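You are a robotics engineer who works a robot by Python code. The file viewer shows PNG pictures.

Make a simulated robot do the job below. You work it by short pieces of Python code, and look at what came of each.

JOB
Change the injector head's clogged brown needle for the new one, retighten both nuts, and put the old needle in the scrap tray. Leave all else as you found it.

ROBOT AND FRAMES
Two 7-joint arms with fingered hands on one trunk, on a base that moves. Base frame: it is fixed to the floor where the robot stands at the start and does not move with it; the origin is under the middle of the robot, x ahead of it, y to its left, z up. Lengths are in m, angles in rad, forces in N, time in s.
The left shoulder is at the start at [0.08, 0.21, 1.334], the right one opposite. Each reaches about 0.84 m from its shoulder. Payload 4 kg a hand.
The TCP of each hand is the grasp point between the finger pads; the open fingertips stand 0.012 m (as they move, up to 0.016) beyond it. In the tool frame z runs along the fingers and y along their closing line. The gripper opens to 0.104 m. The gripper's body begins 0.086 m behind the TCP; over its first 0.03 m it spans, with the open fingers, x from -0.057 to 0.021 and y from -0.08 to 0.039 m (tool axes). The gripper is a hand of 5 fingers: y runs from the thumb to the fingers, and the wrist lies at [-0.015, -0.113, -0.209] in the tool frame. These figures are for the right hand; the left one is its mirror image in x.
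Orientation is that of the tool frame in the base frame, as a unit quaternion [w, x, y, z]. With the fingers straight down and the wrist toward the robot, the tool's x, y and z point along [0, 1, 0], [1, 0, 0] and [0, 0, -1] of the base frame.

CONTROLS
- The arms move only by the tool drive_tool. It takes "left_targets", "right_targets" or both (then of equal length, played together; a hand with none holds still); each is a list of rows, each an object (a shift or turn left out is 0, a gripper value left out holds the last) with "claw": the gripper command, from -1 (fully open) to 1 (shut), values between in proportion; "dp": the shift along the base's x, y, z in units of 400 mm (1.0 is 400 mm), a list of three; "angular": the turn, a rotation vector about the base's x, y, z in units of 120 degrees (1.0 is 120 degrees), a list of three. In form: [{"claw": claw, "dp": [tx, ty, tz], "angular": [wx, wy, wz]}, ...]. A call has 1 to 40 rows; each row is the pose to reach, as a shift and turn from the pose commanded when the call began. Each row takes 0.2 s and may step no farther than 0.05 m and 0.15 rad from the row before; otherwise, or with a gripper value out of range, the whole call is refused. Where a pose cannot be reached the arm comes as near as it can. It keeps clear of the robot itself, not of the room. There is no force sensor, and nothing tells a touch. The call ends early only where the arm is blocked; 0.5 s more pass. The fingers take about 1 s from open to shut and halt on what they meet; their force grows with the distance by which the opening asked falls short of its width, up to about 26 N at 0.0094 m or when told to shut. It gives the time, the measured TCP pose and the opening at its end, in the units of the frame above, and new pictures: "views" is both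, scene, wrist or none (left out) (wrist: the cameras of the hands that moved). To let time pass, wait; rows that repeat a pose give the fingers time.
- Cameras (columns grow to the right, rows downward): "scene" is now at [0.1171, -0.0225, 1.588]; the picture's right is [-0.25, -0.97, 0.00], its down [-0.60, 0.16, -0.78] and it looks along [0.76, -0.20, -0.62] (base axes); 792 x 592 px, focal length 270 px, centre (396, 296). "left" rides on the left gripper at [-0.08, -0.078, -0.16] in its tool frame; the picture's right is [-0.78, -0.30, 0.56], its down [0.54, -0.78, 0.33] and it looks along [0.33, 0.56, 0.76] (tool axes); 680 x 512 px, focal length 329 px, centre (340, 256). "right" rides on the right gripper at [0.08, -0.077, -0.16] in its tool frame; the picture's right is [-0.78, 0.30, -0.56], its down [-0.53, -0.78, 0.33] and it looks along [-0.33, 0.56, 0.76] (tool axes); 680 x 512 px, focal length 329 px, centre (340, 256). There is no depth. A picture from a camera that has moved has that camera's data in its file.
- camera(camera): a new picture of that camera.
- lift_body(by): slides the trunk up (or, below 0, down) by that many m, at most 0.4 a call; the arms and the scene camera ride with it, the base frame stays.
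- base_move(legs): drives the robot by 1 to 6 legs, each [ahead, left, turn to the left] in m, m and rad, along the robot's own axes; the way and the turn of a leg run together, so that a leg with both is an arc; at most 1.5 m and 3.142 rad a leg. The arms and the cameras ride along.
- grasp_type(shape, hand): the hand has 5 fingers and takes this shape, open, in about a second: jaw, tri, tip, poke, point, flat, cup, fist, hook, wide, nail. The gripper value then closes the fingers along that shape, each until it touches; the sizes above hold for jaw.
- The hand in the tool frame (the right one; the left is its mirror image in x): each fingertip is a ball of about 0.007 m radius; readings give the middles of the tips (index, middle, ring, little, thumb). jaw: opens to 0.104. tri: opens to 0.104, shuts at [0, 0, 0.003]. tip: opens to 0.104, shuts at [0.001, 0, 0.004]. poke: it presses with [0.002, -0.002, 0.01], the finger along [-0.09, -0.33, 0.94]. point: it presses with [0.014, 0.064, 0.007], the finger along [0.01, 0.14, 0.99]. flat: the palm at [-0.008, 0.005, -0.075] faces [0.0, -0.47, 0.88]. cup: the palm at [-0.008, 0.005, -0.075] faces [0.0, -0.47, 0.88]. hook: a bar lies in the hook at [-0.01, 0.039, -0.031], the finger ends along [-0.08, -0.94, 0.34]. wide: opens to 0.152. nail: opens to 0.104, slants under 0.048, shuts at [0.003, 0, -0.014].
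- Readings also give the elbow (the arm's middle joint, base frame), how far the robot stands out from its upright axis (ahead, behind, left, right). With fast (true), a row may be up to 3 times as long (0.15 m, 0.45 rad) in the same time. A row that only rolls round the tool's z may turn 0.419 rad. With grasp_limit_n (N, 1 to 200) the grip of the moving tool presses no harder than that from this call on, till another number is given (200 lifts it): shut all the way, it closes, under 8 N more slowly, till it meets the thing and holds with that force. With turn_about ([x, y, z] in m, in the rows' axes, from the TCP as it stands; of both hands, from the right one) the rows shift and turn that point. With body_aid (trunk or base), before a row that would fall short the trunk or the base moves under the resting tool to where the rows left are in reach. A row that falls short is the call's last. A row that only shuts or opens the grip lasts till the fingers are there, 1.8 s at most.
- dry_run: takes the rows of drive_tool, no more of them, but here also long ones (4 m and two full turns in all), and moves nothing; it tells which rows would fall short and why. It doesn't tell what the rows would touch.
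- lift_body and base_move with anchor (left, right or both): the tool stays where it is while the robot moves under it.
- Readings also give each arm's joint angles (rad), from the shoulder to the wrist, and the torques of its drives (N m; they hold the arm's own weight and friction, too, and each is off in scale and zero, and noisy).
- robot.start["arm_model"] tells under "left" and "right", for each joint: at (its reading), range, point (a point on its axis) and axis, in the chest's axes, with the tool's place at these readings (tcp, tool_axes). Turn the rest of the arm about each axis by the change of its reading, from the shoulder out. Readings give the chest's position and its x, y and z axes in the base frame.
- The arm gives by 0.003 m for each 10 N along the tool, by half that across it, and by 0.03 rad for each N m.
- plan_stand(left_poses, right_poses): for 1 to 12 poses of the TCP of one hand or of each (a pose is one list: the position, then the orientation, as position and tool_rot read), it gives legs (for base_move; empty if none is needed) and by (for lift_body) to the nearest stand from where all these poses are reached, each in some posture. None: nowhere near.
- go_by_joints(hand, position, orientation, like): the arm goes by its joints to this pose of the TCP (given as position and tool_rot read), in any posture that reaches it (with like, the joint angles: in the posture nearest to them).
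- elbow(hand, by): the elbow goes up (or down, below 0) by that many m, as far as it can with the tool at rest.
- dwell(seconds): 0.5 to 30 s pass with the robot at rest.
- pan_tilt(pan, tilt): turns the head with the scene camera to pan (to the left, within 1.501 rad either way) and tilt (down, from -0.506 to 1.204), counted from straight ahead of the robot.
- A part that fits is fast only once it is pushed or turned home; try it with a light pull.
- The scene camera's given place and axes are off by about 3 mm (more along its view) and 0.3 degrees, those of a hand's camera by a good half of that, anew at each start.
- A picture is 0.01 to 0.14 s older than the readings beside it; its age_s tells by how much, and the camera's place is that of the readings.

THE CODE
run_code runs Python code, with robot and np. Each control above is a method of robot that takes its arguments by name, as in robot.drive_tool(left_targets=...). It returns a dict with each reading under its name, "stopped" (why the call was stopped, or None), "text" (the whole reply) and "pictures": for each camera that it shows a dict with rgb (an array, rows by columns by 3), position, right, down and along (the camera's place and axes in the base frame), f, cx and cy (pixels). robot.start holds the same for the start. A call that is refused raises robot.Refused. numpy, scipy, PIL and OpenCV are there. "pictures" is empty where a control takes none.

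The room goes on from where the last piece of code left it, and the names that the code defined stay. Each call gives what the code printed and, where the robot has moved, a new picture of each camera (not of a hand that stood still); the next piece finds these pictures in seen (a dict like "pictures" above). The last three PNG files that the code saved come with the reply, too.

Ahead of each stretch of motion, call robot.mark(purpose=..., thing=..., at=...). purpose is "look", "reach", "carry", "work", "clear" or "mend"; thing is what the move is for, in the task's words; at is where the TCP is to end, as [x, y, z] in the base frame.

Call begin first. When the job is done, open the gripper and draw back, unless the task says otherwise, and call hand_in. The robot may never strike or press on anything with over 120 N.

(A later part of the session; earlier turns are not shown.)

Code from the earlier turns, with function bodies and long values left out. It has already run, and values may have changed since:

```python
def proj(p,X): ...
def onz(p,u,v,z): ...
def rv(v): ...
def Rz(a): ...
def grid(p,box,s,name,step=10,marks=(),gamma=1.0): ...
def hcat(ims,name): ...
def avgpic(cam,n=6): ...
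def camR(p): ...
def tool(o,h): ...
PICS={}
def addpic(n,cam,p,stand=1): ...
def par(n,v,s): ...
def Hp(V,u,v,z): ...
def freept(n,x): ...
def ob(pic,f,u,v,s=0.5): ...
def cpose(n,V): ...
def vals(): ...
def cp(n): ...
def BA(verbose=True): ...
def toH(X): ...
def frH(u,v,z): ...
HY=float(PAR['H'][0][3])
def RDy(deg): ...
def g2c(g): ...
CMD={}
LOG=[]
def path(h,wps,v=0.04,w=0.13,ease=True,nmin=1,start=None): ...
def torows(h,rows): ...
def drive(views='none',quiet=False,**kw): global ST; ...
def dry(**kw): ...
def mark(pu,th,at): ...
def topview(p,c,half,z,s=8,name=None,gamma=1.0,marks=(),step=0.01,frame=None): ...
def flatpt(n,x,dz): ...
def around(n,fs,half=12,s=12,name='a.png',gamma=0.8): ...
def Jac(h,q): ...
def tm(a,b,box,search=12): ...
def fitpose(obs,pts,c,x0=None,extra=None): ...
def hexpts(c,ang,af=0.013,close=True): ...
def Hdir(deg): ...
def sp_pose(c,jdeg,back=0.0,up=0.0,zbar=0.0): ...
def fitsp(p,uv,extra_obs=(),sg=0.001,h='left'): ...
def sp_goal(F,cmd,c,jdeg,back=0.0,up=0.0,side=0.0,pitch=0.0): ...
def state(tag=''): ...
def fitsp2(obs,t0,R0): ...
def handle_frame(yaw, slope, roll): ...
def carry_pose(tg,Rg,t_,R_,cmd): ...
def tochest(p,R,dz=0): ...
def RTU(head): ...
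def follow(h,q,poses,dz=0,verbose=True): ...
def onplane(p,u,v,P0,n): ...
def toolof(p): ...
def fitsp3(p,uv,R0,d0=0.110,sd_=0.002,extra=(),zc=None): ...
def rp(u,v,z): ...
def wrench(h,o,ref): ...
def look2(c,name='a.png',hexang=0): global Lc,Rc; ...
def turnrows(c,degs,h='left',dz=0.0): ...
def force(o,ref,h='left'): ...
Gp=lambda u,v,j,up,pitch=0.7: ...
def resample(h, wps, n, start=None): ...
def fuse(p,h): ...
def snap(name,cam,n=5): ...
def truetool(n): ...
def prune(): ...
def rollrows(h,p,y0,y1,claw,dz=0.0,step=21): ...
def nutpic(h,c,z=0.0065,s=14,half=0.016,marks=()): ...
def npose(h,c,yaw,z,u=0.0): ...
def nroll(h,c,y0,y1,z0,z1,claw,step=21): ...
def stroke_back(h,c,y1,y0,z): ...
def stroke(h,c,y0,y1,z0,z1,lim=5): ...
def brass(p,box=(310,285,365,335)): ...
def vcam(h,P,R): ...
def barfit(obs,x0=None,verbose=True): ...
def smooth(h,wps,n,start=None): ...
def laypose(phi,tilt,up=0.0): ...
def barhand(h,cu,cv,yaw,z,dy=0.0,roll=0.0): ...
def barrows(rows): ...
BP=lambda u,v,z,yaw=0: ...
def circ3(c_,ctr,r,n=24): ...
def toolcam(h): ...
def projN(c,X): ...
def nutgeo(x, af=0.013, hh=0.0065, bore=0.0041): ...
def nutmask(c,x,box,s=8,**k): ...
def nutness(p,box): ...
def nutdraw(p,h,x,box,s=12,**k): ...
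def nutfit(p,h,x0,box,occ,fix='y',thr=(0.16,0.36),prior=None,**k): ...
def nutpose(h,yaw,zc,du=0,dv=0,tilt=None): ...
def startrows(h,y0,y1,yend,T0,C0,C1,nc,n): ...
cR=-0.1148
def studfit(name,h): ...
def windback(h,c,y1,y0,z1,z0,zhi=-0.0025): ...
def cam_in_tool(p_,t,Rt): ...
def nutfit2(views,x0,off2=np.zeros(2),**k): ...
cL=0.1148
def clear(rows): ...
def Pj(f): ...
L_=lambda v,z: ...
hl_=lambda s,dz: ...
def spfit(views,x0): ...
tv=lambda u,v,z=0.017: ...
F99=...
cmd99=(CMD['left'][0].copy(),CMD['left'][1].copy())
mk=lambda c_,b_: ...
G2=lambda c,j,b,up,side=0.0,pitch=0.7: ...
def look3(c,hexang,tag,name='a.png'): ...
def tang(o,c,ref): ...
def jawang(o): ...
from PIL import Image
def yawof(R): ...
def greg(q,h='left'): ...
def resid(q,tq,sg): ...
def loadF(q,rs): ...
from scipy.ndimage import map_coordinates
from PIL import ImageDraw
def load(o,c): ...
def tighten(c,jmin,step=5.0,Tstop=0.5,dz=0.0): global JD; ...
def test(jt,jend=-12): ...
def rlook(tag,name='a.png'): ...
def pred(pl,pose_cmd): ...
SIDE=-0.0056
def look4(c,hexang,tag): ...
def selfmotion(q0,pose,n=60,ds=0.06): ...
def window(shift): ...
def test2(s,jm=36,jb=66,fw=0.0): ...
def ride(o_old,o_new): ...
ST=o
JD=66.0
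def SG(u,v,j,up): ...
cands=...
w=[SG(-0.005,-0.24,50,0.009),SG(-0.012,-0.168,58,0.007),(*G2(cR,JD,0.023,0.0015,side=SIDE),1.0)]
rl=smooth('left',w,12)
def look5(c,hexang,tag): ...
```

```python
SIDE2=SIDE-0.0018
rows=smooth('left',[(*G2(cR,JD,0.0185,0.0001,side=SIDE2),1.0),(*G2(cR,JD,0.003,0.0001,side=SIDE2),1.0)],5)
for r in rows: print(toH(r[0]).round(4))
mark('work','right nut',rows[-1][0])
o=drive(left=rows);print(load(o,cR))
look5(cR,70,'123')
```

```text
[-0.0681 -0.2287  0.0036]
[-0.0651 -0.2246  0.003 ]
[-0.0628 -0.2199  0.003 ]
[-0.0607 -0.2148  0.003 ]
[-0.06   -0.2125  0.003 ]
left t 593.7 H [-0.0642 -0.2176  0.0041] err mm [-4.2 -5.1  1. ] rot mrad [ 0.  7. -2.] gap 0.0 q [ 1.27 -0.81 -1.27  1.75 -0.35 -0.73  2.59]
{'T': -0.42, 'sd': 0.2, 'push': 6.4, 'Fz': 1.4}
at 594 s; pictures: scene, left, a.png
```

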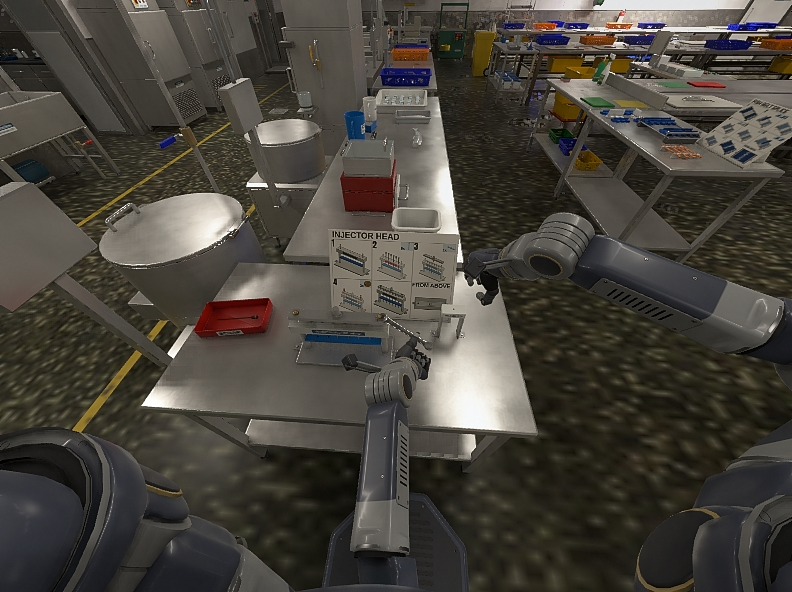

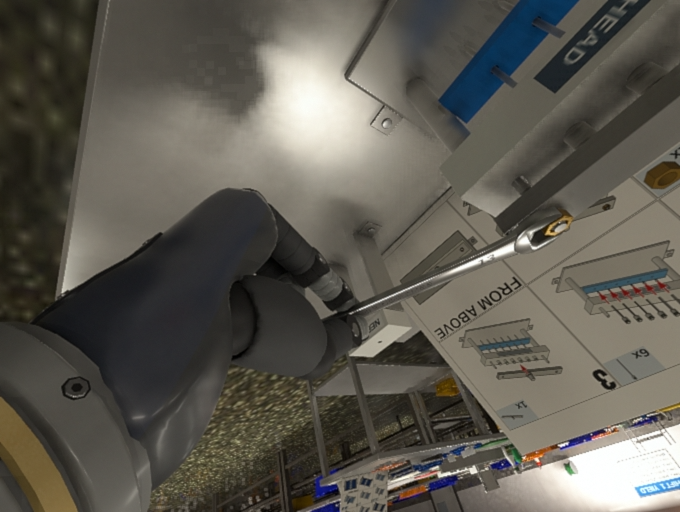

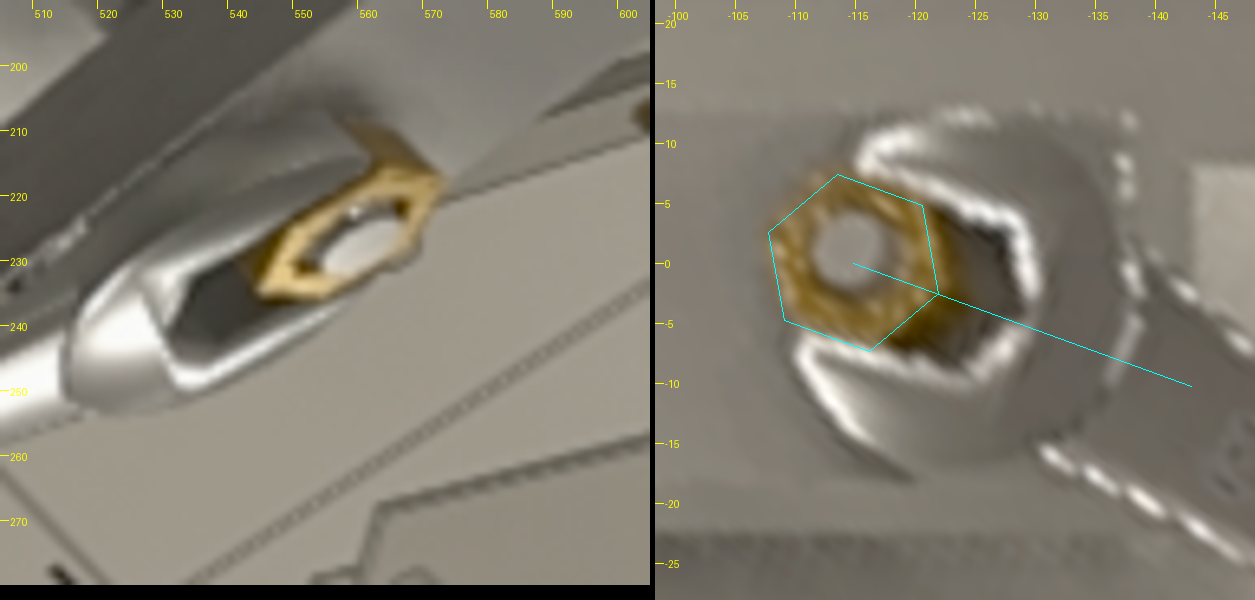

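```python
from scipy.optimize import least_squares
from scipy.spatial import ConvexHull
from scipy.special import erf
def hexfit(name,c,a0,show=False):
    p=cp(name);a=p['rgb'].astype(float);ch=(a[...,0]-a[...,2])/(a.sum(-1)/3+40)
    x=proj(p,frH(0,c,0.003));sc=p['f']/((frH(0,c,0.003)-p['position'])@p['along'])*1e-3;n=int(13*sc)
    X,Y=np.meshgrid(np.arange(int(x[0])-n,int(x[0])+n+1),np.arange(int(x[1])-n,int(x[1])+n+1));V=ch[Y,X];Q=np.stack([X+.5,Y+.5],-1)
    def model(t):
        pts=np.array([proj(p,frH(*q_,z)) for z in (0.0003,0.0062) for q_ in hexpts((t[0]*1e-3,c+t[1]*1e-3),t[2],af=t[3]*1e-3,close=False)])
        eq=ConvexHull(pts).equations;dd=Q@eq[:,:2].T+eq[:,2];m=np.prod(0.5-0.5*erf(dd/t[4]),-1)
        return m,dd.max(-1)
    m0,d0=model([0,0,a0,13,1.0])
    def res(t):
        m,d=model(t);w=np.exp(-((d0_+0.0)/2.6)**4)
        dx=(Q-x)/sc/7
        A=np.stack([np.ones_like(m),m,m*dx[...,0],m*dx[...,1],dx[...,0],dx[...,1]],-1)*w[...,None]
        cf=np.linalg.lstsq(A.reshape(-1,6),(V*w).ravel(),rcond=None)[0];return (A@cf-V*w).ravel()
    t=np.array([0,0,a0,13,1.0])
    for k in range(3):
        d0_=model(t)[1];t=least_squares(res,t,x_scale=[1,1,5,1,0.3],diff_step=None).x
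    print(name,'c',t[:2].round(2),'angle %.1f af %.2f blur %.2f'%tuple(t[2:]));return t
hexfit('R5',cR,0);hexfit('Rq3',cR,25);hexfit('R117',cR,25);hexfit('R120',cR,10);hexfit('R121',cR,10);hexfit('R122',cR,10)
hexfit('R5',cL,0);hexfit('R117',cL,-14);hexfit('R120',cL,-14);hexfit('R107',cL,17)
```

```text
R5 c [ 0.32 -0.16] angle 0.1 af 13.21 blur 1.03
Rq3 c [0.09 0.46] angle 24.0 af 13.19 blur 1.13
R117 c [ 1.28 -0.31] angle 23.9 af 13.22 blur 1.13
R120 c [-0.15 -0.1 ] angle 17.0 af 13.13 blur 1.20
R121 c [-0.1   0.29] angle 15.7 af 12.82 blur 1.37
R122 c [0.73 0.47] angle 16.3 af 12.85 blur 1.46
R5 c [0.32 0.69] angle -0.2 af 13.33 blur 1.29
R117 c [1.59 1.18] angle -15.0 af 12.84 blur 1.52
R120 c [0.24 1.39] angle -13.7 af 12.85 blur 1.57
R107 c [2.6  3.09] angle 38.5 af 14.32 blur 3.27
at 594 s; pictures: none, as the robot has not moved
```

```python
for n,a in [('R67',9),('R68',9),('R69',9),('R70',9),('R71',9),('R72',12),('R73',15),('R74',20),('R75',22),('R76',22),('R77',22),('R78',22),('R100',22),('R104',22),('R112',24),('R113',24)]:
    try:
        print(PICS[n][1].get('time') if isinstance(PICS[n][1],dict) else '',end=' ');hexfit(n,cR,a)
    except Exception as e: print(n,e)
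ims=[topview(cp(n),(0.0,cR),(0.012,0.012),0.0062,15,None,0.7,step=0.005) for n in ('R118','R119','R120','R123')]
hcat(ims,'a.png')
ims=[]
for n in ('L118','L119','L123'): ims.append(topview(cp(n),(0.0,cR),(0.014,0.014),0.0062,15,None,0.7,step=0.005))
hcat(ims,'b.png')
```

```text
None R67 c [-0.01 -0.36] angle 11.2 af 13.34 blur 1.08
None R68 c [ 0.61 -0.44] angle 14.6 af 12.99 blur 1.17
None R69 c [ 0.73 -0.26] angle 14.6 af 13.01 blur 1.20
None R70 c [ 0.74 -0.33] angle 15.3 af 13.03 blur 1.20
None R71 c [ 0.32 -0.1 ] angle 15.3 af 13.02 blur 1.18
None R72 c [0.44 0.18] angle 16.2 af 13.06 blur 1.27
None R73 c [ 0.16 -0.86] angle 15.2 af 13.08 blur 1.20
None R74 c [0.7 0.2] angle 15.1 af 13.06 blur 1.21
None R75 c [0.   0.31] angle 22.6 af 13.11 blur 1.16
None R76 c [ 0.05 -0.07] angle 22.6 af 13.09 blur 1.23
None R77 c [ 0.42 -0.07] angle 21.7 af 13.15 blur 1.21
None R78 c [ 0.11 -0.15] angle 21.0 af 13.10 blur 1.14
None R100 c [0.11 0.14] angle 21.9 af 13.10 blur 1.16
None R104 c [0.47 0.22] angle 22.8 af 13.05 blur 1.14
None R112 c [0.09 0.45] angle 24.0 af 13.19 blur 1.14
None R113 c [-0.86  0.02] angle 23.5 af 12.58 blur 1.49
at 594 s; pictures: a.png, b.png
```

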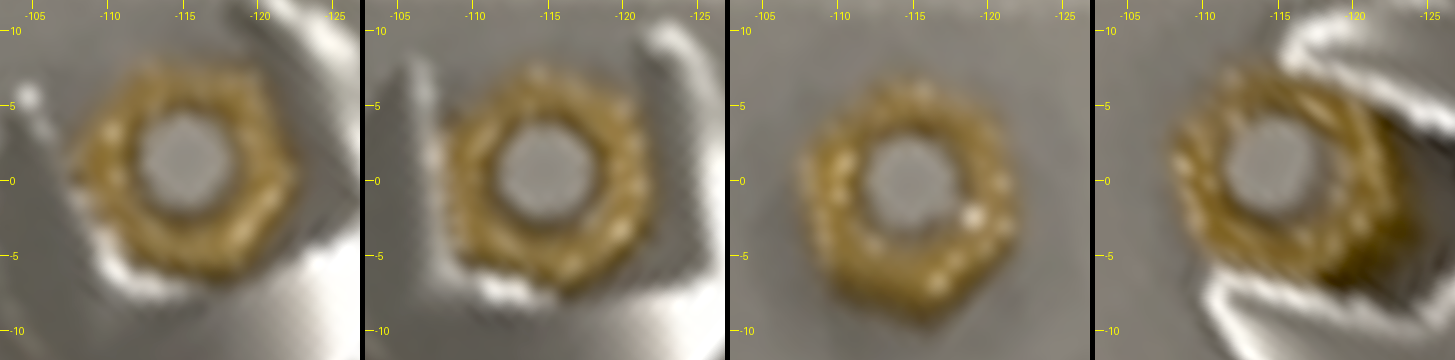

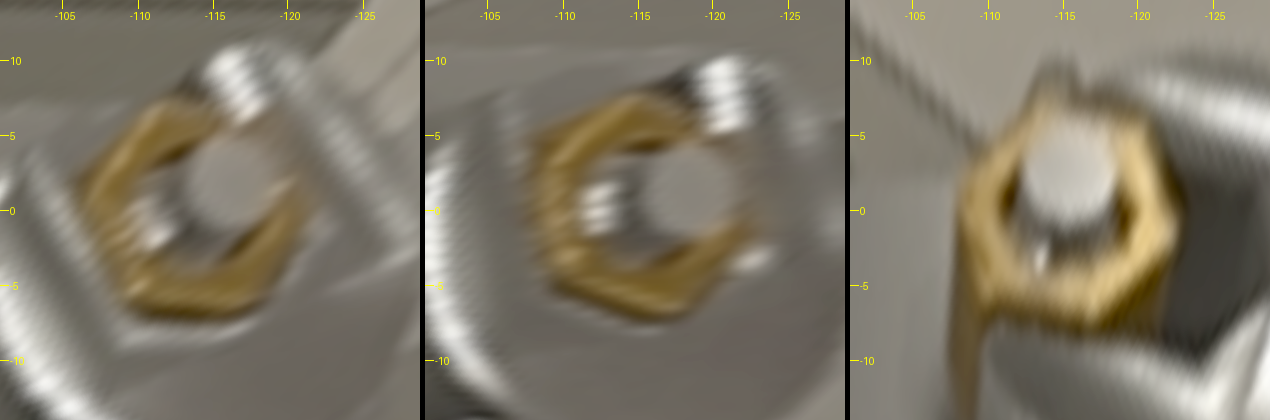

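```python
def profile(n,c):
    p=cp(n);a=p['rgb'].astype(float);ch=(a[...,0]-a[...,2])/(a.sum(-1)/3+40)
    X=frH(0,c,0.0065);x=proj(p,X);vz=(proj(p,X+[0,0,0.001])-x)
    d=X-p['position'];hd=np.r_[d[:2],0]/np.linalg.norm(d[:2]);sd=np.cross([0,0,1],hd);vs=(proj(p,X+0.001*sd)-x)
    return p,a,x,vz,vs
im=Image.new('RGB',(1260,900),'white');dr=ImageDraw.Draw(im)
for k in range(-11,7):
    dr.line([((k+11)*70,0),((k+11)*70,900)],fill=(210,210,210));dr.text(((k+11)*70+2,2),str(k),fill='black')
stud={'L37':(576.8,225.4),'L107':(584.5,226),'L117':(584.5,214.5),'L122':(584.5,215.5),'L100':(582,227)}
ims=[]
for j,(n,c,col) in enumerate([('L37',cL,'blue'),('L100',cL,'green'),('L107',cL,'red'),('L117',cR,'black'),('L122',cR,'orange')]):
    p,a,x,vz,vs=profile(n,c);x=np.array(stud[n]);s=np.linspace(-11,6,341)
    P_=x[None,None]+s[:,None,None]*vz+np.linspace(-0.7,0.7,9)[None,:,None]*vs
    b=map_coordinates(a.mean(-1),[P_[...,1]-.5,P_[...,0]-.5],order=3).mean(1)
    dr.line([((x_+11)*70,230+j*160-y*1.3) for x_,y in zip(s,b)],fill=col,width=2);dr.text((5,100+j*160),n,fill=col)
    ims.append(grid(p,(x[0]-22,x[1]-22,x[0]+16,x[1]+12),8,None,10,gamma=0.7,marks=[x]))
    d=frH(0,c,0.0065)-p['position'];print(n,np.degrees(np.arcsin(-d[2]/np.linalg.norm(d))).round(1),vz.round(2))
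im.save('a.png');hcat(ims,'b.png')
```

```text
L37 25.9 [1.29 1.3 ]
L100 24.1 [1.31 1.34]
L107 23.7 [1.34 1.36]
L117 25.1 [1.36 1.33]
L122 25.1 [1.36 1.33]
at 594 s; pictures: a.png, b.png
```

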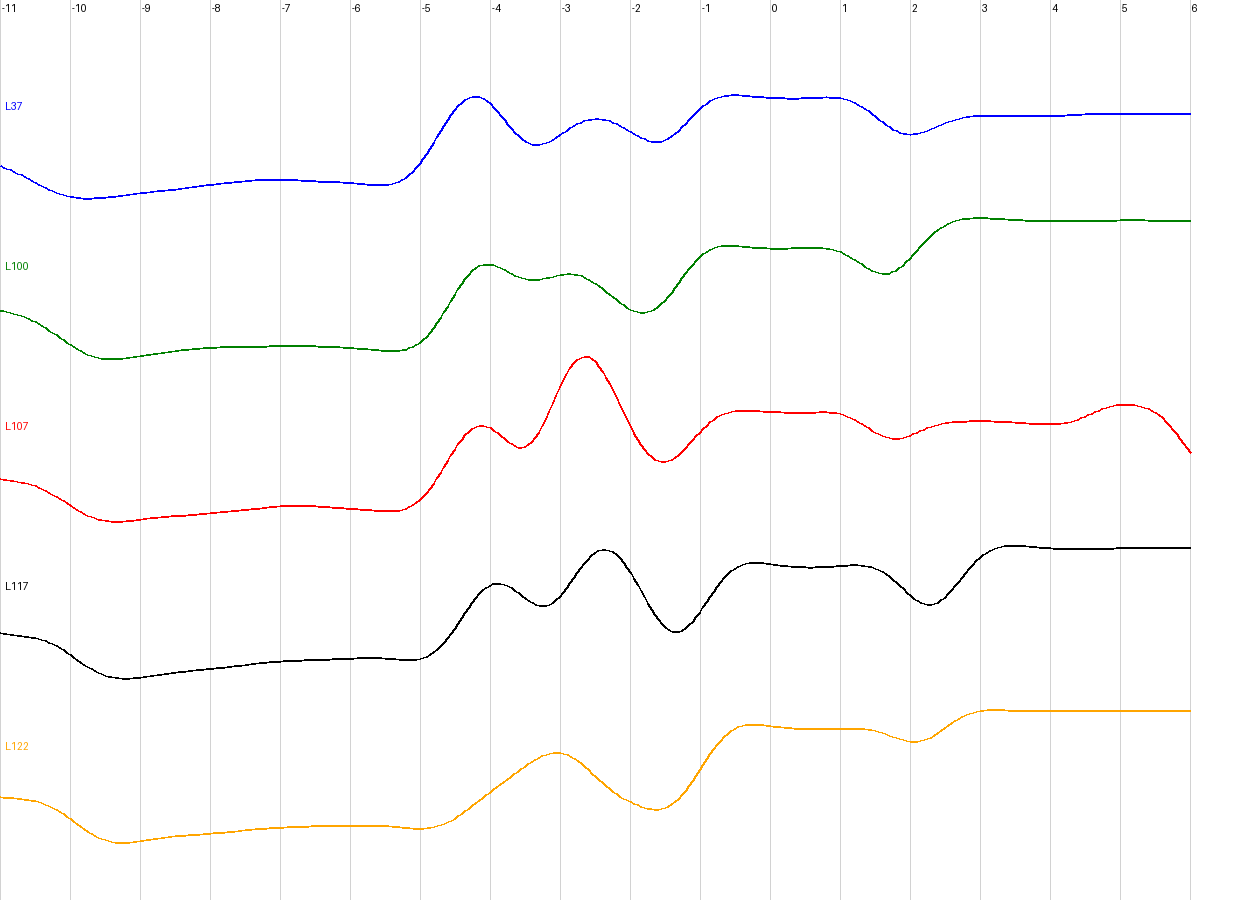

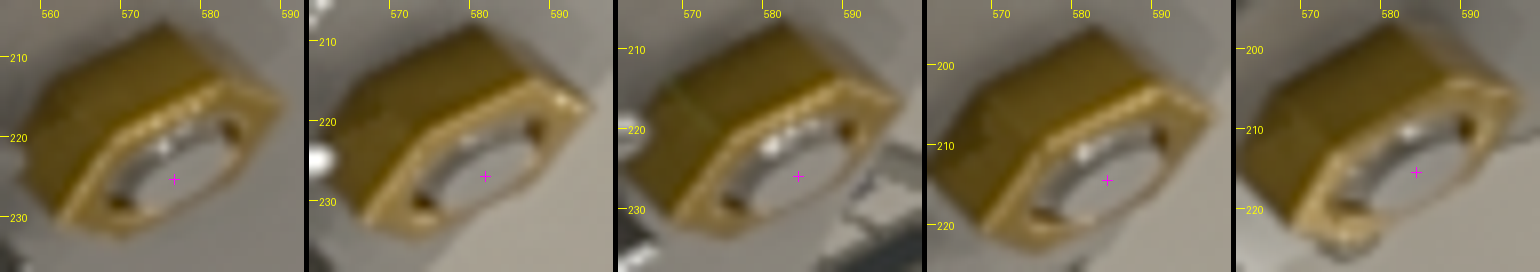

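```python
JD=72.0
rows=[(*G2(cR,68.5,0.007,0.0001,side=SIDE2),1.0),(*G2(cR,JD,0.008,0.0001,side=SIDE2),1.0),(*G2(cR,JD,0.005,0.0001,side=SIDE2),1.0),(*G2(cR,JD,0.003,0.0001,side=SIDE2),1.0)]
dry(left=rows+[(*G2(cR,j,0.003,0,side=SIDE2),1.0) for j in np.linspace(72,-22,20)])
mark('mend','right nut',rows[-1][0])
o=drive(left=rows);print(load(o,cR))
look5(cR,76,'124')
```

```text
every row is in reach
left fingertips at the last pose, as now bent (base frame): [[0.867, -0.073, 0.984], [0.856, -0.011, 0.994], [0.839, -0.005, 0.996], [0.827, 0.0, 0.999], [0.865, -0.073, 0.995]]
left t 595.0 H [-0.0515 -0.2196  0.0051] err mm [-2.  -1.4  2. ] rot mrad [1. 5. 2.] gap 0.0 q [ 1.34 -0.91 -1.27  1.68 -0.53 -0.61  2.7 ]
{'T': 0.01, 'sd': 0.2, 'push': 3.3, 'Fz': 0.3}
at 595 s; pictures: scene, left, a.png
```

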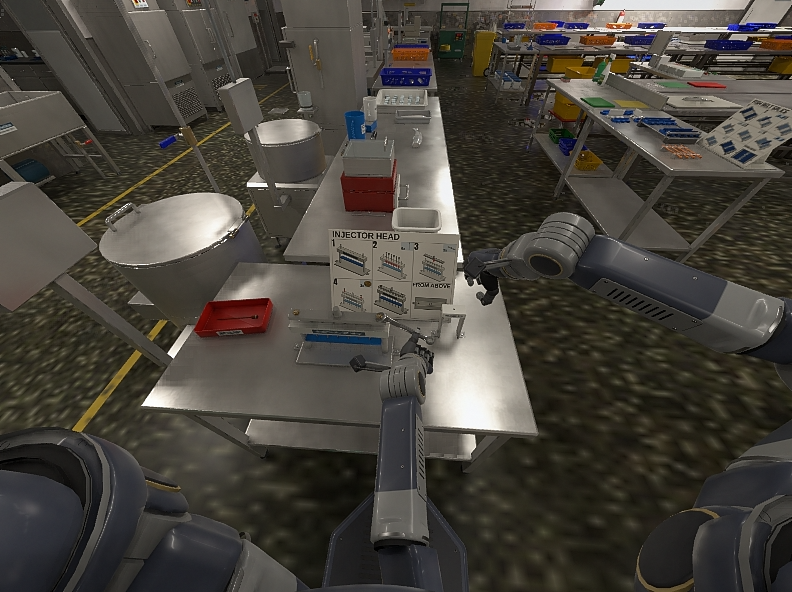

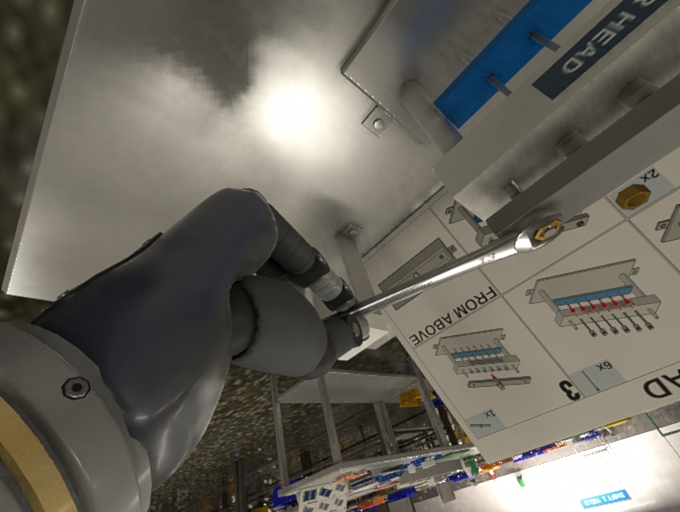

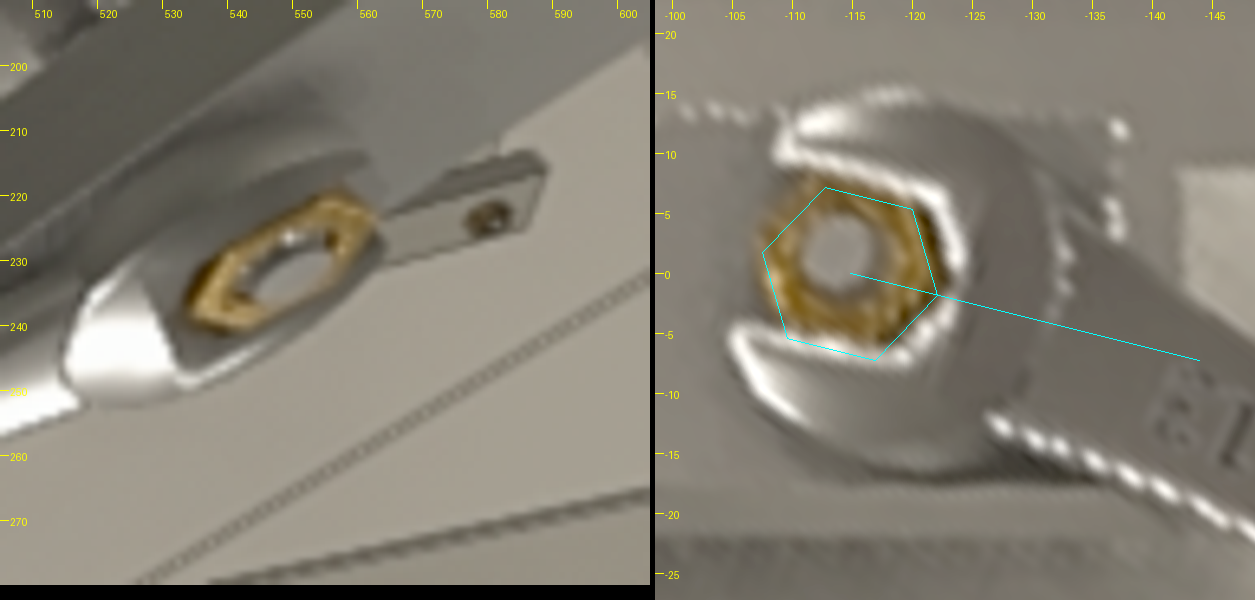

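```python
mark('work','right nut',turnrows(cR,[-30])[0][0])
def tighten(c,jmin,step=5.0,Tstop=0.5,dz=0.0,estop=7.0):
    global JD
    while JD-step>=jmin-0.01:
        o=drive(left=turnrows(c,[-step*0.5,-step],dz=dz),quiet=True);JD-=step;dz=0.0
        t,R=tool(o,'left');e=Rz(-HY)@(t-CMD['left'][0])*1e3
        rr=toH(t)[:2]-[0,c];tn=np.array([-rr[1],rr[0]])/np.linalg.norm(rr);lag=float(e[:2]@tn)
        L_=load(o,c)
        print('JD',round(JD,1),'meas',jawang(o),'err',e.round(1),'lag %.1f'%lag,L_,'tips',np.round(o['left_fingertips'][0],4),'q',np.round(o['left_joint angles'],2))
        if abs(L_['T'])>Tstop or lag>estop or o['stopped']: break
tighten(cR,41,Tstop=1.05,dz=-0.001)
look5(cR,JD+8,'125')
```

```text
JD 67.0 meas 67.2 err [-2.  -0.3  3.4] lag -1.5 {'T': -0.18, 'sd': 0.2, 'push': 1.9, 'Fz': 0.7} tips [-0.0019  0.0017  0.0039] q [ 1.29 -0.82 -1.27  1.74 -0.38 -0.71  2.62]
JD 62.0 meas 62.4 err [-1.1  0.3  2. ] lag -1.0 {'T': -0.61, 'sd': 0.19, 'push': 0.8, 'Fz': 0.6} tips [-0.0019  0.0017  0.0039] q [ 1.23 -0.72 -1.25  1.79 -0.23 -0.79  2.54]
JD 57.0 meas 57.2 err [-0.5  0.4  1.9] lag -0.6 {'T': -0.67, 'sd': 0.18, 'push': 0.1, 'Fz': 0.2} tips [-0.0019  0.0017  0.0039] q [ 1.18 -0.63 -1.22  1.84 -0.08 -0.89  2.46]
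JD 52.0 meas 52.3 err [-0.7 -1.6  1.3] lag 0.6 {'T': -0.83, 'sd': 0.18, 'push': -1.9, 'Fz': 0.7} tips [-0.0019  0.0017  0.0039] q [ 1.13 -0.55 -1.18  1.87  0.05 -0.97  2.39]
JD 47.0 meas 47.2 err [ 0.2 -0.7  2.9] lag 0.6 {'T': -0.96, 'sd': 0.16, 'push': -1.2, 'Fz': 1.4} tips [-0.0019  0.0017  0.0039] q [ 1.1  -0.47 -1.13  1.9   0.17 -1.05  2.31]
JD 42.0 meas 42.4 err [ 0.  -0.3  2.3] lag 0.2 {'T': -0.52, 'sd': 0.14, 'push': -0.8, 'Fz': 1.4} tips [-0.0019  0.0017  0.0039] q [ 1.08 -0.41 -1.07  1.91  0.29 -1.14  2.22]
at 600 s; pictures: scene, left, a.png
```

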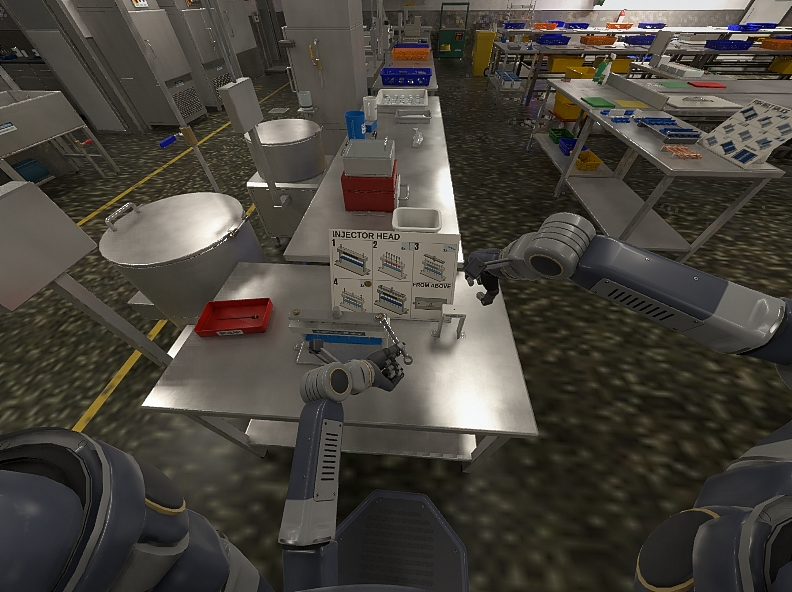

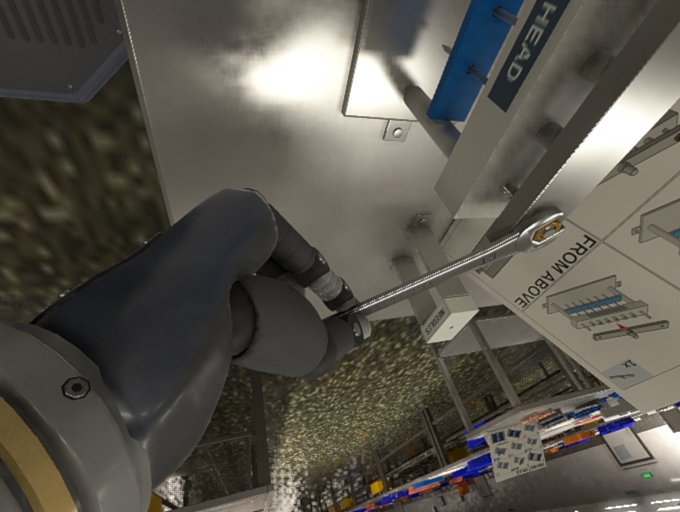

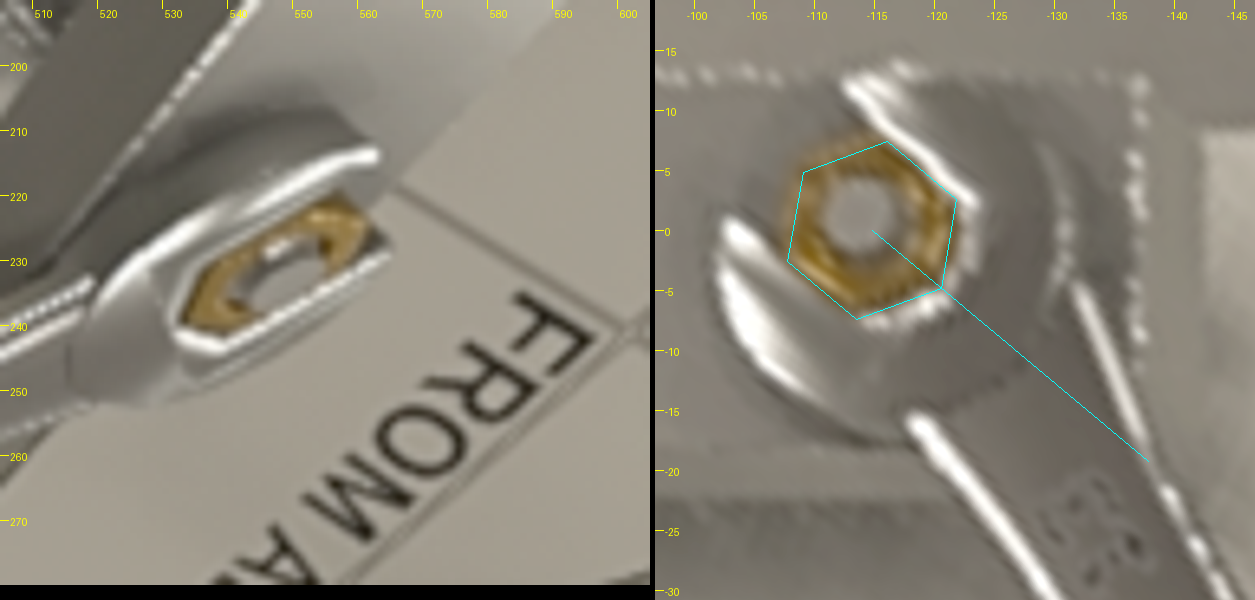

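```python
mark('work','right nut',turnrows(cR,[-30])[0][0])
tighten(cR,11,Tstop=1.15,estop=5.5)
look5(cR,JD+8,'126')
```

```text
JD 37.0 meas 37.3 err [-2.3 -0.9  2.4] lag -0.4 {'T': -0.64, 'sd': 0.13, 'push': -2.7, 'Fz': 1.5} tips [-0.0019  0.0017  0.0039] q [ 1.08 -0.34 -1.04  1.91  0.4  -1.24  2.15]
JD 32.0 meas 32.1 err [ 0.3 -1.8  1.8] lag 1.7 {'T': -1.1, 'sd': 0.12, 'push': -3.2, 'Fz': 1.5} tips [-0.0019  0.0017  0.0039] q [ 1.09 -0.27 -1.01  1.9   0.5  -1.32  2.07]
JD 27.0 meas 27.4 err [-1.3  1.1  3.4] lag -1.4 {'T': -0.46, 'sd': 0.11, 'push': -3.0, 'Fz': 0.7} tips [-0.0019  0.0017  0.0039] q [ 1.11 -0.19 -1.    1.88  0.6  -1.41  2.02]
JD 22.0 meas 22.3 err [-0.2 -3.4  1.6] lag 3.2 {'T': -0.99, 'sd': 0.1, 'push': -5.4, 'Fz': 0.3} tips [-0.0019  0.0017  0.0039] q [ 1.12 -0.11 -1.    1.84  0.69 -1.46  1.98]
JD 17.0 meas 17.5 err [-1.6 -3.4  2.7] lag 3.0 {'T': -1.26, 'sd': 0.09, 'push': -4.1, 'Fz': 0.9} tips [-0.0019  0.0017  0.0039] q [ 1.12 -0.01 -1.01  1.8   0.79 -1.52  1.95]
at 604 s; pictures: scene, left, a.png
```

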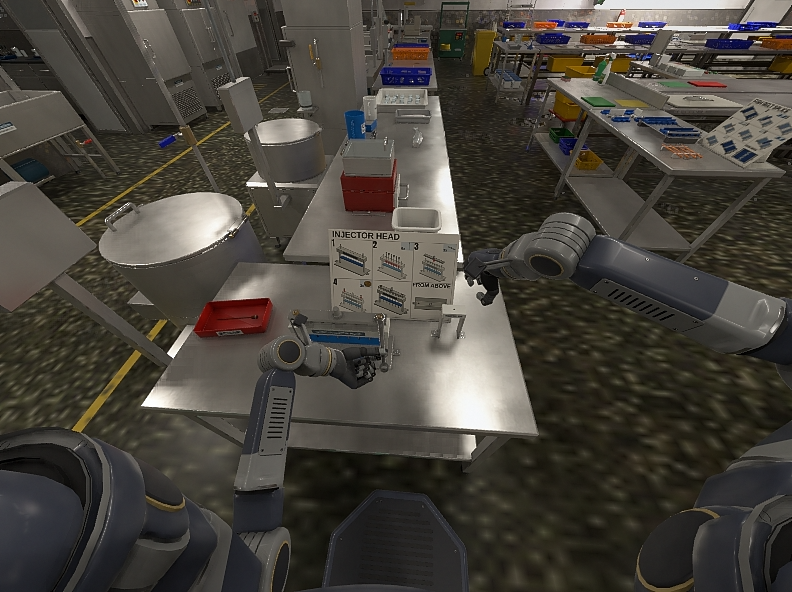

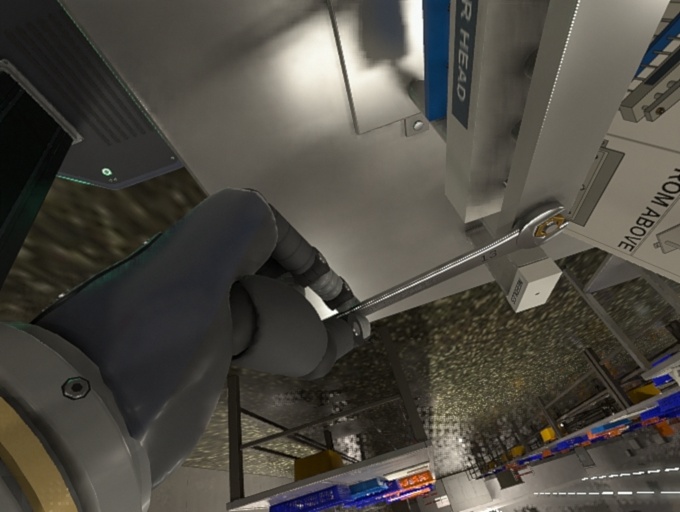

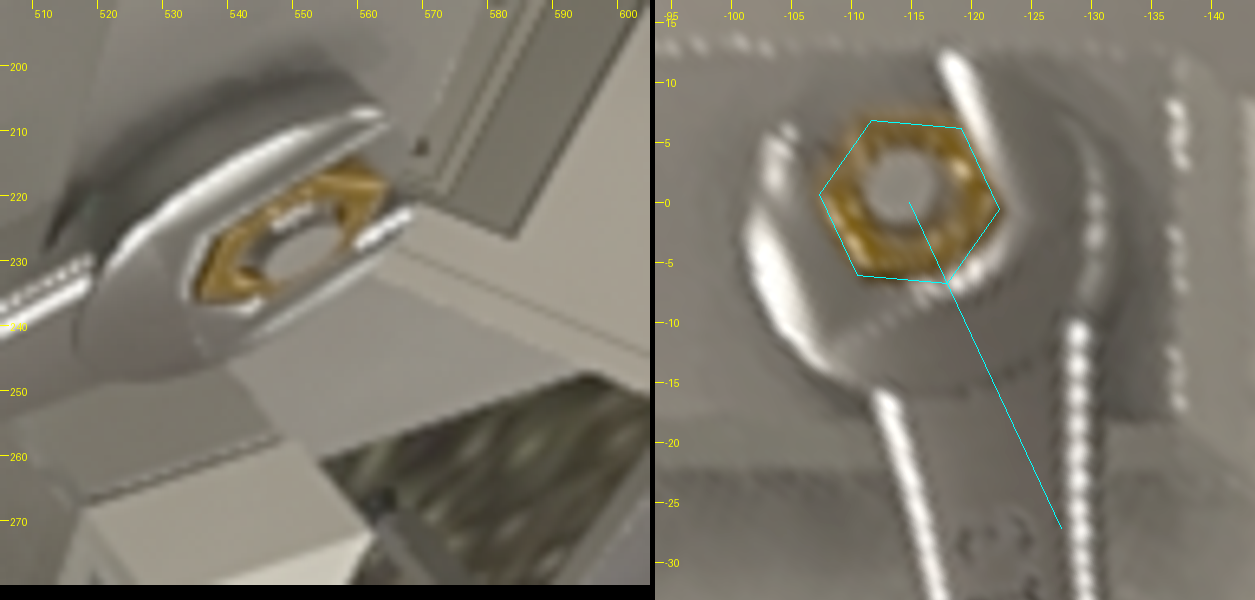

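```python
r1=turnrows(cR,[3.5,7.0]);p0,R0,cl=r1[-1];hd=Hdir(29)
rl=r1+[(p0-0.004*hd,R0,1.0),(p0-0.011*hd,R0,1.0),(p0-0.020*hd,R0,1.0)]
rl+=smooth('left',[(p0-0.032*hd+[0,0,0.003],R0,1.0),(*sp_goal(F99,cmd99,(-0.06,-0.125),12,0,0.015,pitch=0.7),1.0)],5,start=rl[-1])
dry(left=rl)
for r in rl: print(toH(r[0]+r[1]@cmd99[1].T@(F99[0]-cmd99[0])).round(4))
mark('clear','right nut',rl[-1][0])
o=drive(left=rl);JD=12
look5(cR,30,'127')
hexfit('R127',cR,30)
```

```text
every row is in reach
left fingertips at the last pose, as now bent (base frame): [[0.818, -0.158, 0.999], [0.775, -0.112, 1.009], [0.757, -0.117, 1.011], [0.744, -0.119, 1.014], [0.818, -0.158, 1.01]]
[-0.0002 -0.1228 -0.0009]
[ 0.0003 -0.1228 -0.0009]
[-0.0032 -0.1247 -0.0009]
[-0.0093 -0.1281 -0.0009]
[-0.0172 -0.1325 -0.0009]
[-0.0244 -0.1377  0.0011]
[-0.0366 -0.1405  0.0055]
[-0.0476 -0.1401  0.0097]
[-0.0569 -0.1317  0.0136]
[-0.06  -0.125  0.015]
left t 606.5 H [-0.1744 -0.1253  0.0196] err mm [-1.5  0.7  1.6] rot mrad [ 4. -2.  5.] gap 0.0 q [ 1.09 -0.2  -0.77  1.96  0.72 -1.77  1.74]
R127 c [1.46 0.97] angle 27.0 af 12.87 blur 1.40
at 607 s; pictures: scene, left, a.png
```

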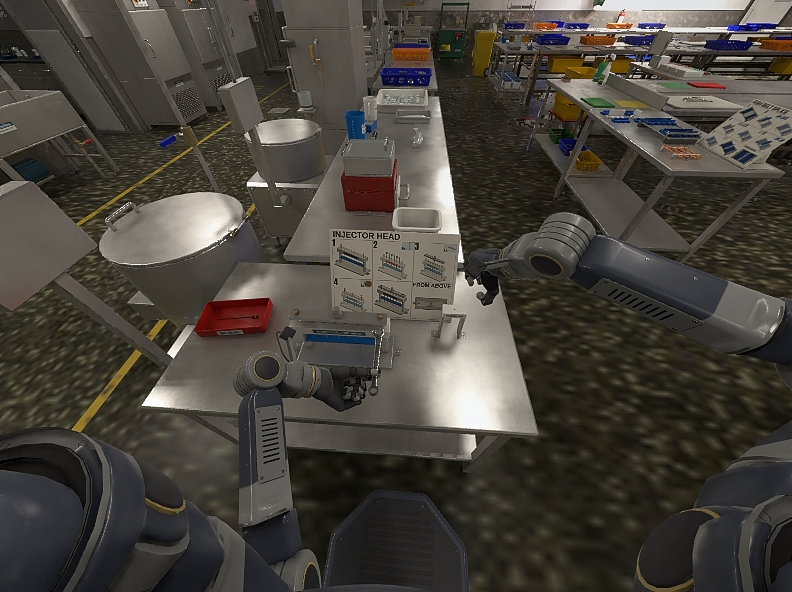

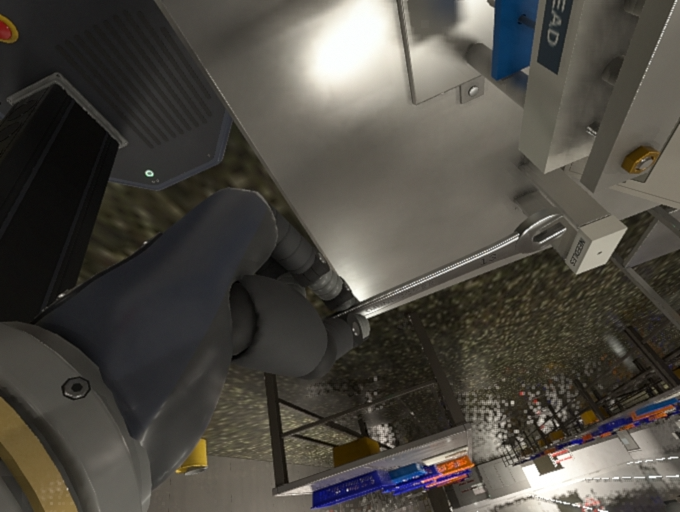

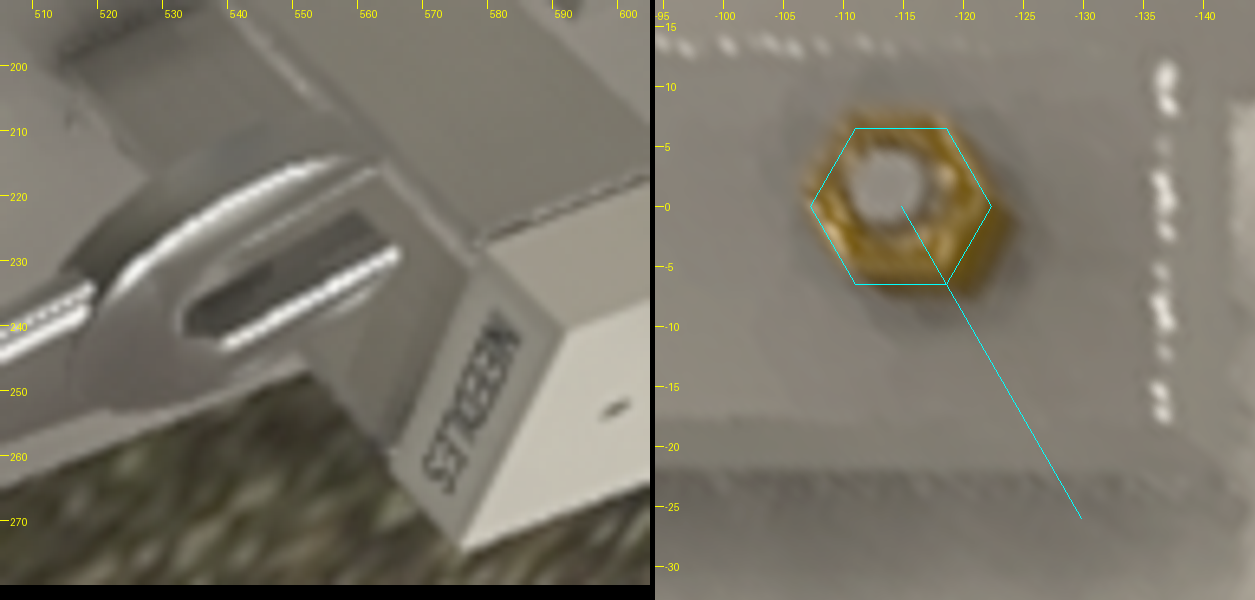

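```python
p=cp('R117');tl,Rl=truetool('L117')
grid(p,(60,400,180,512),7,'a.png',10,gamma=0.8)
zt=frH(0,0,0.0045)[2]
ring=onz(p,95,492,zt+0.002);jaw=onz(p,231.5,312.5,zt)
print(toH(ring),toH(jaw),np.linalg.norm(ring-jaw),np.degrees(np.arctan2(*(toH(jaw)-toH(ring))[1::-1])))
print('tool coords ring',Rl.T@(ring-tl),'jaw',Rl.T@(jaw-tl))
print('model jaw in tool',cmd99[1].T@(F99[0]-cmd99[0]),'\n',cmd99[1].T@F99[1])
for i in (3,5,13): print(LOG[i][7].round(2),toH(LOG[i][4]))
print(ST['left_fingertips'])
```

```text
[-0.1646 -0.1558  0.0065] [-0.0187 -0.1257  0.0045] 0.14903098817104288 11.630639968256494
tool coords ring [ 0.0339  0.0001 -0.012 ] jaw [-0.1085 -0.0041  0.0318]
model jaw in tool [-0.1079 -0.0016  0.0332] 
 [[-0.9953 -0.0972  0.004 ]
 [-0.012   0.0818 -0.9966]
 [ 0.0966 -0.9919 -0.0826]]
[ 0.42  0.04  0.4   1.37  0.49 -0.95 -0.91] [-0.1488  0.4437 -0.187 ]
[ 0.42  0.04  0.4   1.36  0.49 -0.94 -0.91] [-0.1489  0.4431 -0.1882]
[ 0.68  0.35  0.52  1.09  0.42 -1.08 -1.17] [-0.1538  0.5633 -0.1769]
[[-0.0019, 0.0017, 0.0039], [0.0075, -0.0021, -0.059], [0.0246, -0.0045, -0.0661], [0.0373, -0.0056, -0.0711], [-0.0005, -0.0095, 0.0034]]
at 607 s; pictures: a.png
```

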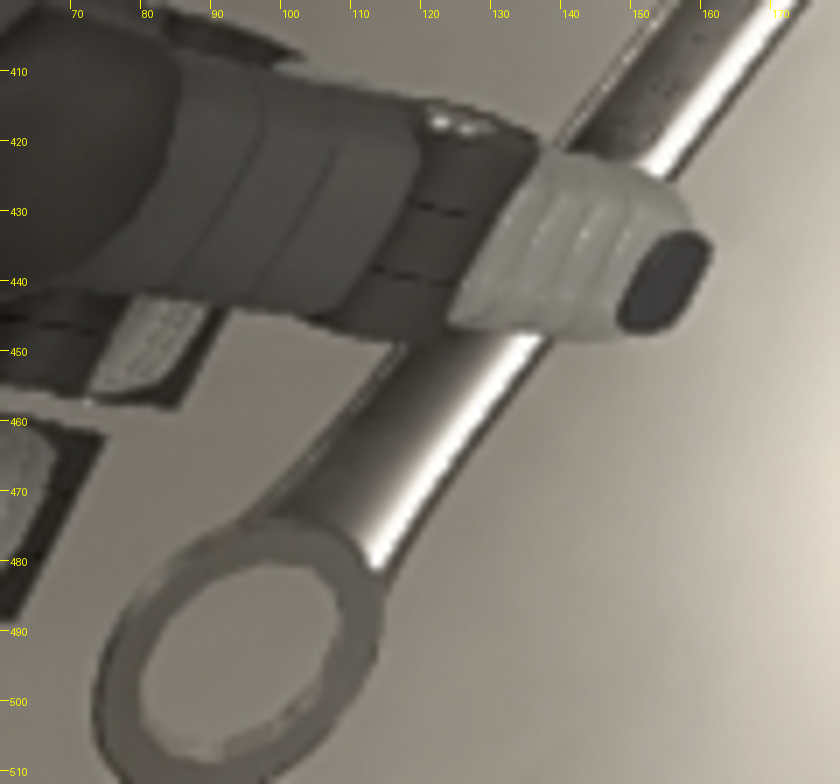

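```python
jt=np.array([-0.1090,-0.0022,0.0325]);rt=np.array([0.0339,-0.0010,-0.0120])
ax=(jt-rt)/np.linalg.norm(jt-rt);nz=(cmd99[1].T@F99[1])[:,2];nz-=ax*(ax@nz);nz/=np.linalg.norm(nz)
RTS=np.c_[ax,np.cross(nz,ax),nz];CT=(jt+rt)/2   # spanner frame in the tool: x ring->jaw, z = "13" face
ZB=-0.181
def laypose(u,v,h,psi,roll,pitch=0.0):
    Rs=Rz(HY+np.radians(psi))@rv([0,np.radians(pitch),0])@rv([np.radians(roll),0,0])
    R=Rs@RTS.T;return frH(u,v,ZB+h)-R@CT,R
P_,R_=laypose(-0.151,0.433,0.015,-84,55,1)
print(toH(P_),(Rz(-HY)@R_).round(2),'face normal',(Rz(-HY)@R_@RTS[:,2]).round(2))
def heights(P_,R_):
    pts={'index':([-0.0019,0.0017,0.0039],0.007),'thumb':([0,-0.009,0.003],0.007),'idxmid':([0,0.03,-0.03],0.009),'kn1':([0.058,0.043,-0.06],0),'kn2':([-0.024,0.045,-0.06],0)}
    out={k:round((toH(P_+R_@np.array(x))[2]-r-ZB)*1e3,1) for k,(x,r) in pts.items()}
    for k,c,r in (('jaw',jt,0.013),('ring',rt,0.0105)):
        out[k]=round((toH(P_+R_@(c-r*RTS[:,1]-0.0022*RTS[:,2]))[2]-ZB)*1e3,1)
    return out
print(heights(P_,R_))
HD=ST['robot x, y, heading'][2]
def carry(start):
    return smooth('left',[(*laypose(-0.14,0.25,0.185,-24,12),1.0),(*laypose(-0.15,0.39,0.10,-62,38),1.0),(*laypose(-0.151,0.433,0.04,-84,55,1),1.0)],20,start=start)
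for s in (0.225,0.30):
    d=Rz(HD)@np.array([0,s,0]);st=(CMD['left'][0]+d,CMD['left'][1],1.0)
    rows=carry(st)+[(P_,R_,1.0)]
    rows=[(r[0]-d,r[1],r[2]) for r in rows]
    o_=robot.dry_run(left_targets=torows('left',rows));print(s,o_['text'].split('\n')[0][:250])
    out=follow('left',np.array(ST['left_joint angles']),[(r[0],r[1]) for r in rows[::2]],verbose=(s==0.225))
print(CMD['left'][0],toH(CMD['left'][0]))
```

```text
[-0.1547  0.4718 -0.1672] [[-0.26  0.85 -0.45]
 [ 0.94  0.11 -0.33]
 [-0.24 -0.51 -0.83]] face normal [-0.81 -0.1   0.57]
{'index': np.float64(3.2), 'thumb': np.float64(8.9), 'idxmid': np.float64(14.5), 'kn1': np.float64(28.1), 'kn2': np.float64(46.3), 'jaw': np.float64(1.8), 'ring': np.float64(6.4)}
0.225 every row is in reach
[-0.173 -0.121  0.018] [ 1.09 -0.16 -0.77  1.93  0.74 -1.78  1.73] 0.0 elbow [ 0.04  0.16 -0.29]
[-0.175 -0.088  0.017] [ 1.12 -0.05 -0.75  1.88  0.81 -1.87  1.67] 0.0 elbow [ 0.05  0.19 -0.3 ]
[-0.178 -0.029  0.012] [ 1.18  0.15 -0.75  1.76  0.89 -1.98  1.52] 0.0001 elbow [ 0.08  0.24 -0.3 ]
[-0.179  0.039  0.003] [ 1.37  0.45 -1.03  1.58  1.07 -1.95  1.35] 0.0001 elbow [ 0.08  0.33 -0.27]
[-0.178  0.097 -0.015] [ 1.36  0.6  -1.05  1.43  1.06 -1.91  1.04] 0.0001 elbow [ 0.1   0.37 -0.25]
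[-0.177  0.149 -0.044] [ 1.34  0.7  -1.09  1.28  1.01 -1.82  0.72] 0.0001 elbow [ 0.1   0.4  -0.24]
[-0.173  0.191 -0.075] [ 1.32  0.76 -1.14  1.17  0.95 -1.69  0.44] 0.0001 elbow [ 0.11  0.41 -0.22]
[-0.165  0.221 -0.104] [ 1.32  0.77 -1.16  1.08  0.93 -1.53  0.17] 0.0 elbow [ 0.11  0.41 -0.22]
[-0.16   0.238 -0.128] [ 1.33  0.76 -1.18  1.03  0.94 -1.41 -0.05] 0.0 elbow [ 0.11  0.41 -0.22]
[-0.158  0.246 -0.14 ] [ 1.34  0.74 -1.18  1.    0.94 -1.34 -0.17] 0.0 elbow [ 0.11  0.41 -0.23]
[-0.157  0.247 -0.167] [ 1.3   0.73 -1.18  0.91  0.95 -1.26 -0.23] 0.0 elbow [ 0.11  0.4  -0.23]
0.3 every row is in reach
[ 0.8172 -0.1559  0.9996] [-0.1729 -0.126   0.0179]
at 607 s; pictures: scene
```

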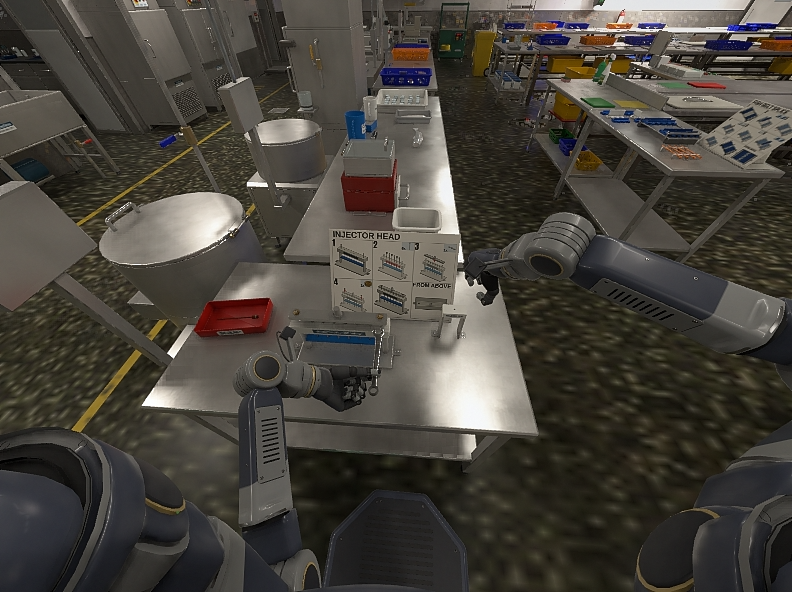

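```python
o0=ST
mark('carry','spanner',CMD['left'][0]+Rz(HD)@np.array([0,0.225,0]))
o=robot.base_move(legs=[[0,0.225,0]]);ST=o
print(o['stopped'],o.get('cut short'),o['time'],o['robot x, y, heading'],o['chest position'],o['chest axes'])
ride(o0,o);CH=np.array(ST['chest position'])
snap('R128','right',8);snap('L128','left',6)
hexfit('R128',cR,27);hexfit('R128',cL,-14)
hcat([topview(cp('R128'),(0.0,c),(0.018,0.022),0.006,12,None,0.7,step=0.005) for c in (cL,cR)],'a.png')
```

```text
None None 608.7 [0.4098, -0.1175, 0.288] [0.4115, -0.1176, 1.332] [[0.9589, 0.2838, -0.0021], [-0.2838, 0.9589, -0.0008], [0.0018, 0.0014, 1.0]]
left dyaw 0.0 err [-1.8 -1.1  3.3] [3. 3. 4.] [-0.1732  0.0955  0.0193]
right dyaw 0.0 err [-1.4  1.3  2.9] [ 3. -4.  0.] [-0.0303 -0.1147  0.1495]
R128 c [-0.14 -1.1 ] angle 25.5 af 12.93 blur 1.01
R128 c [ 0.31 -0.26] angle -15.2 af 12.91 blur 1.52
at 609 s; pictures: scene, right, left, a.png
```

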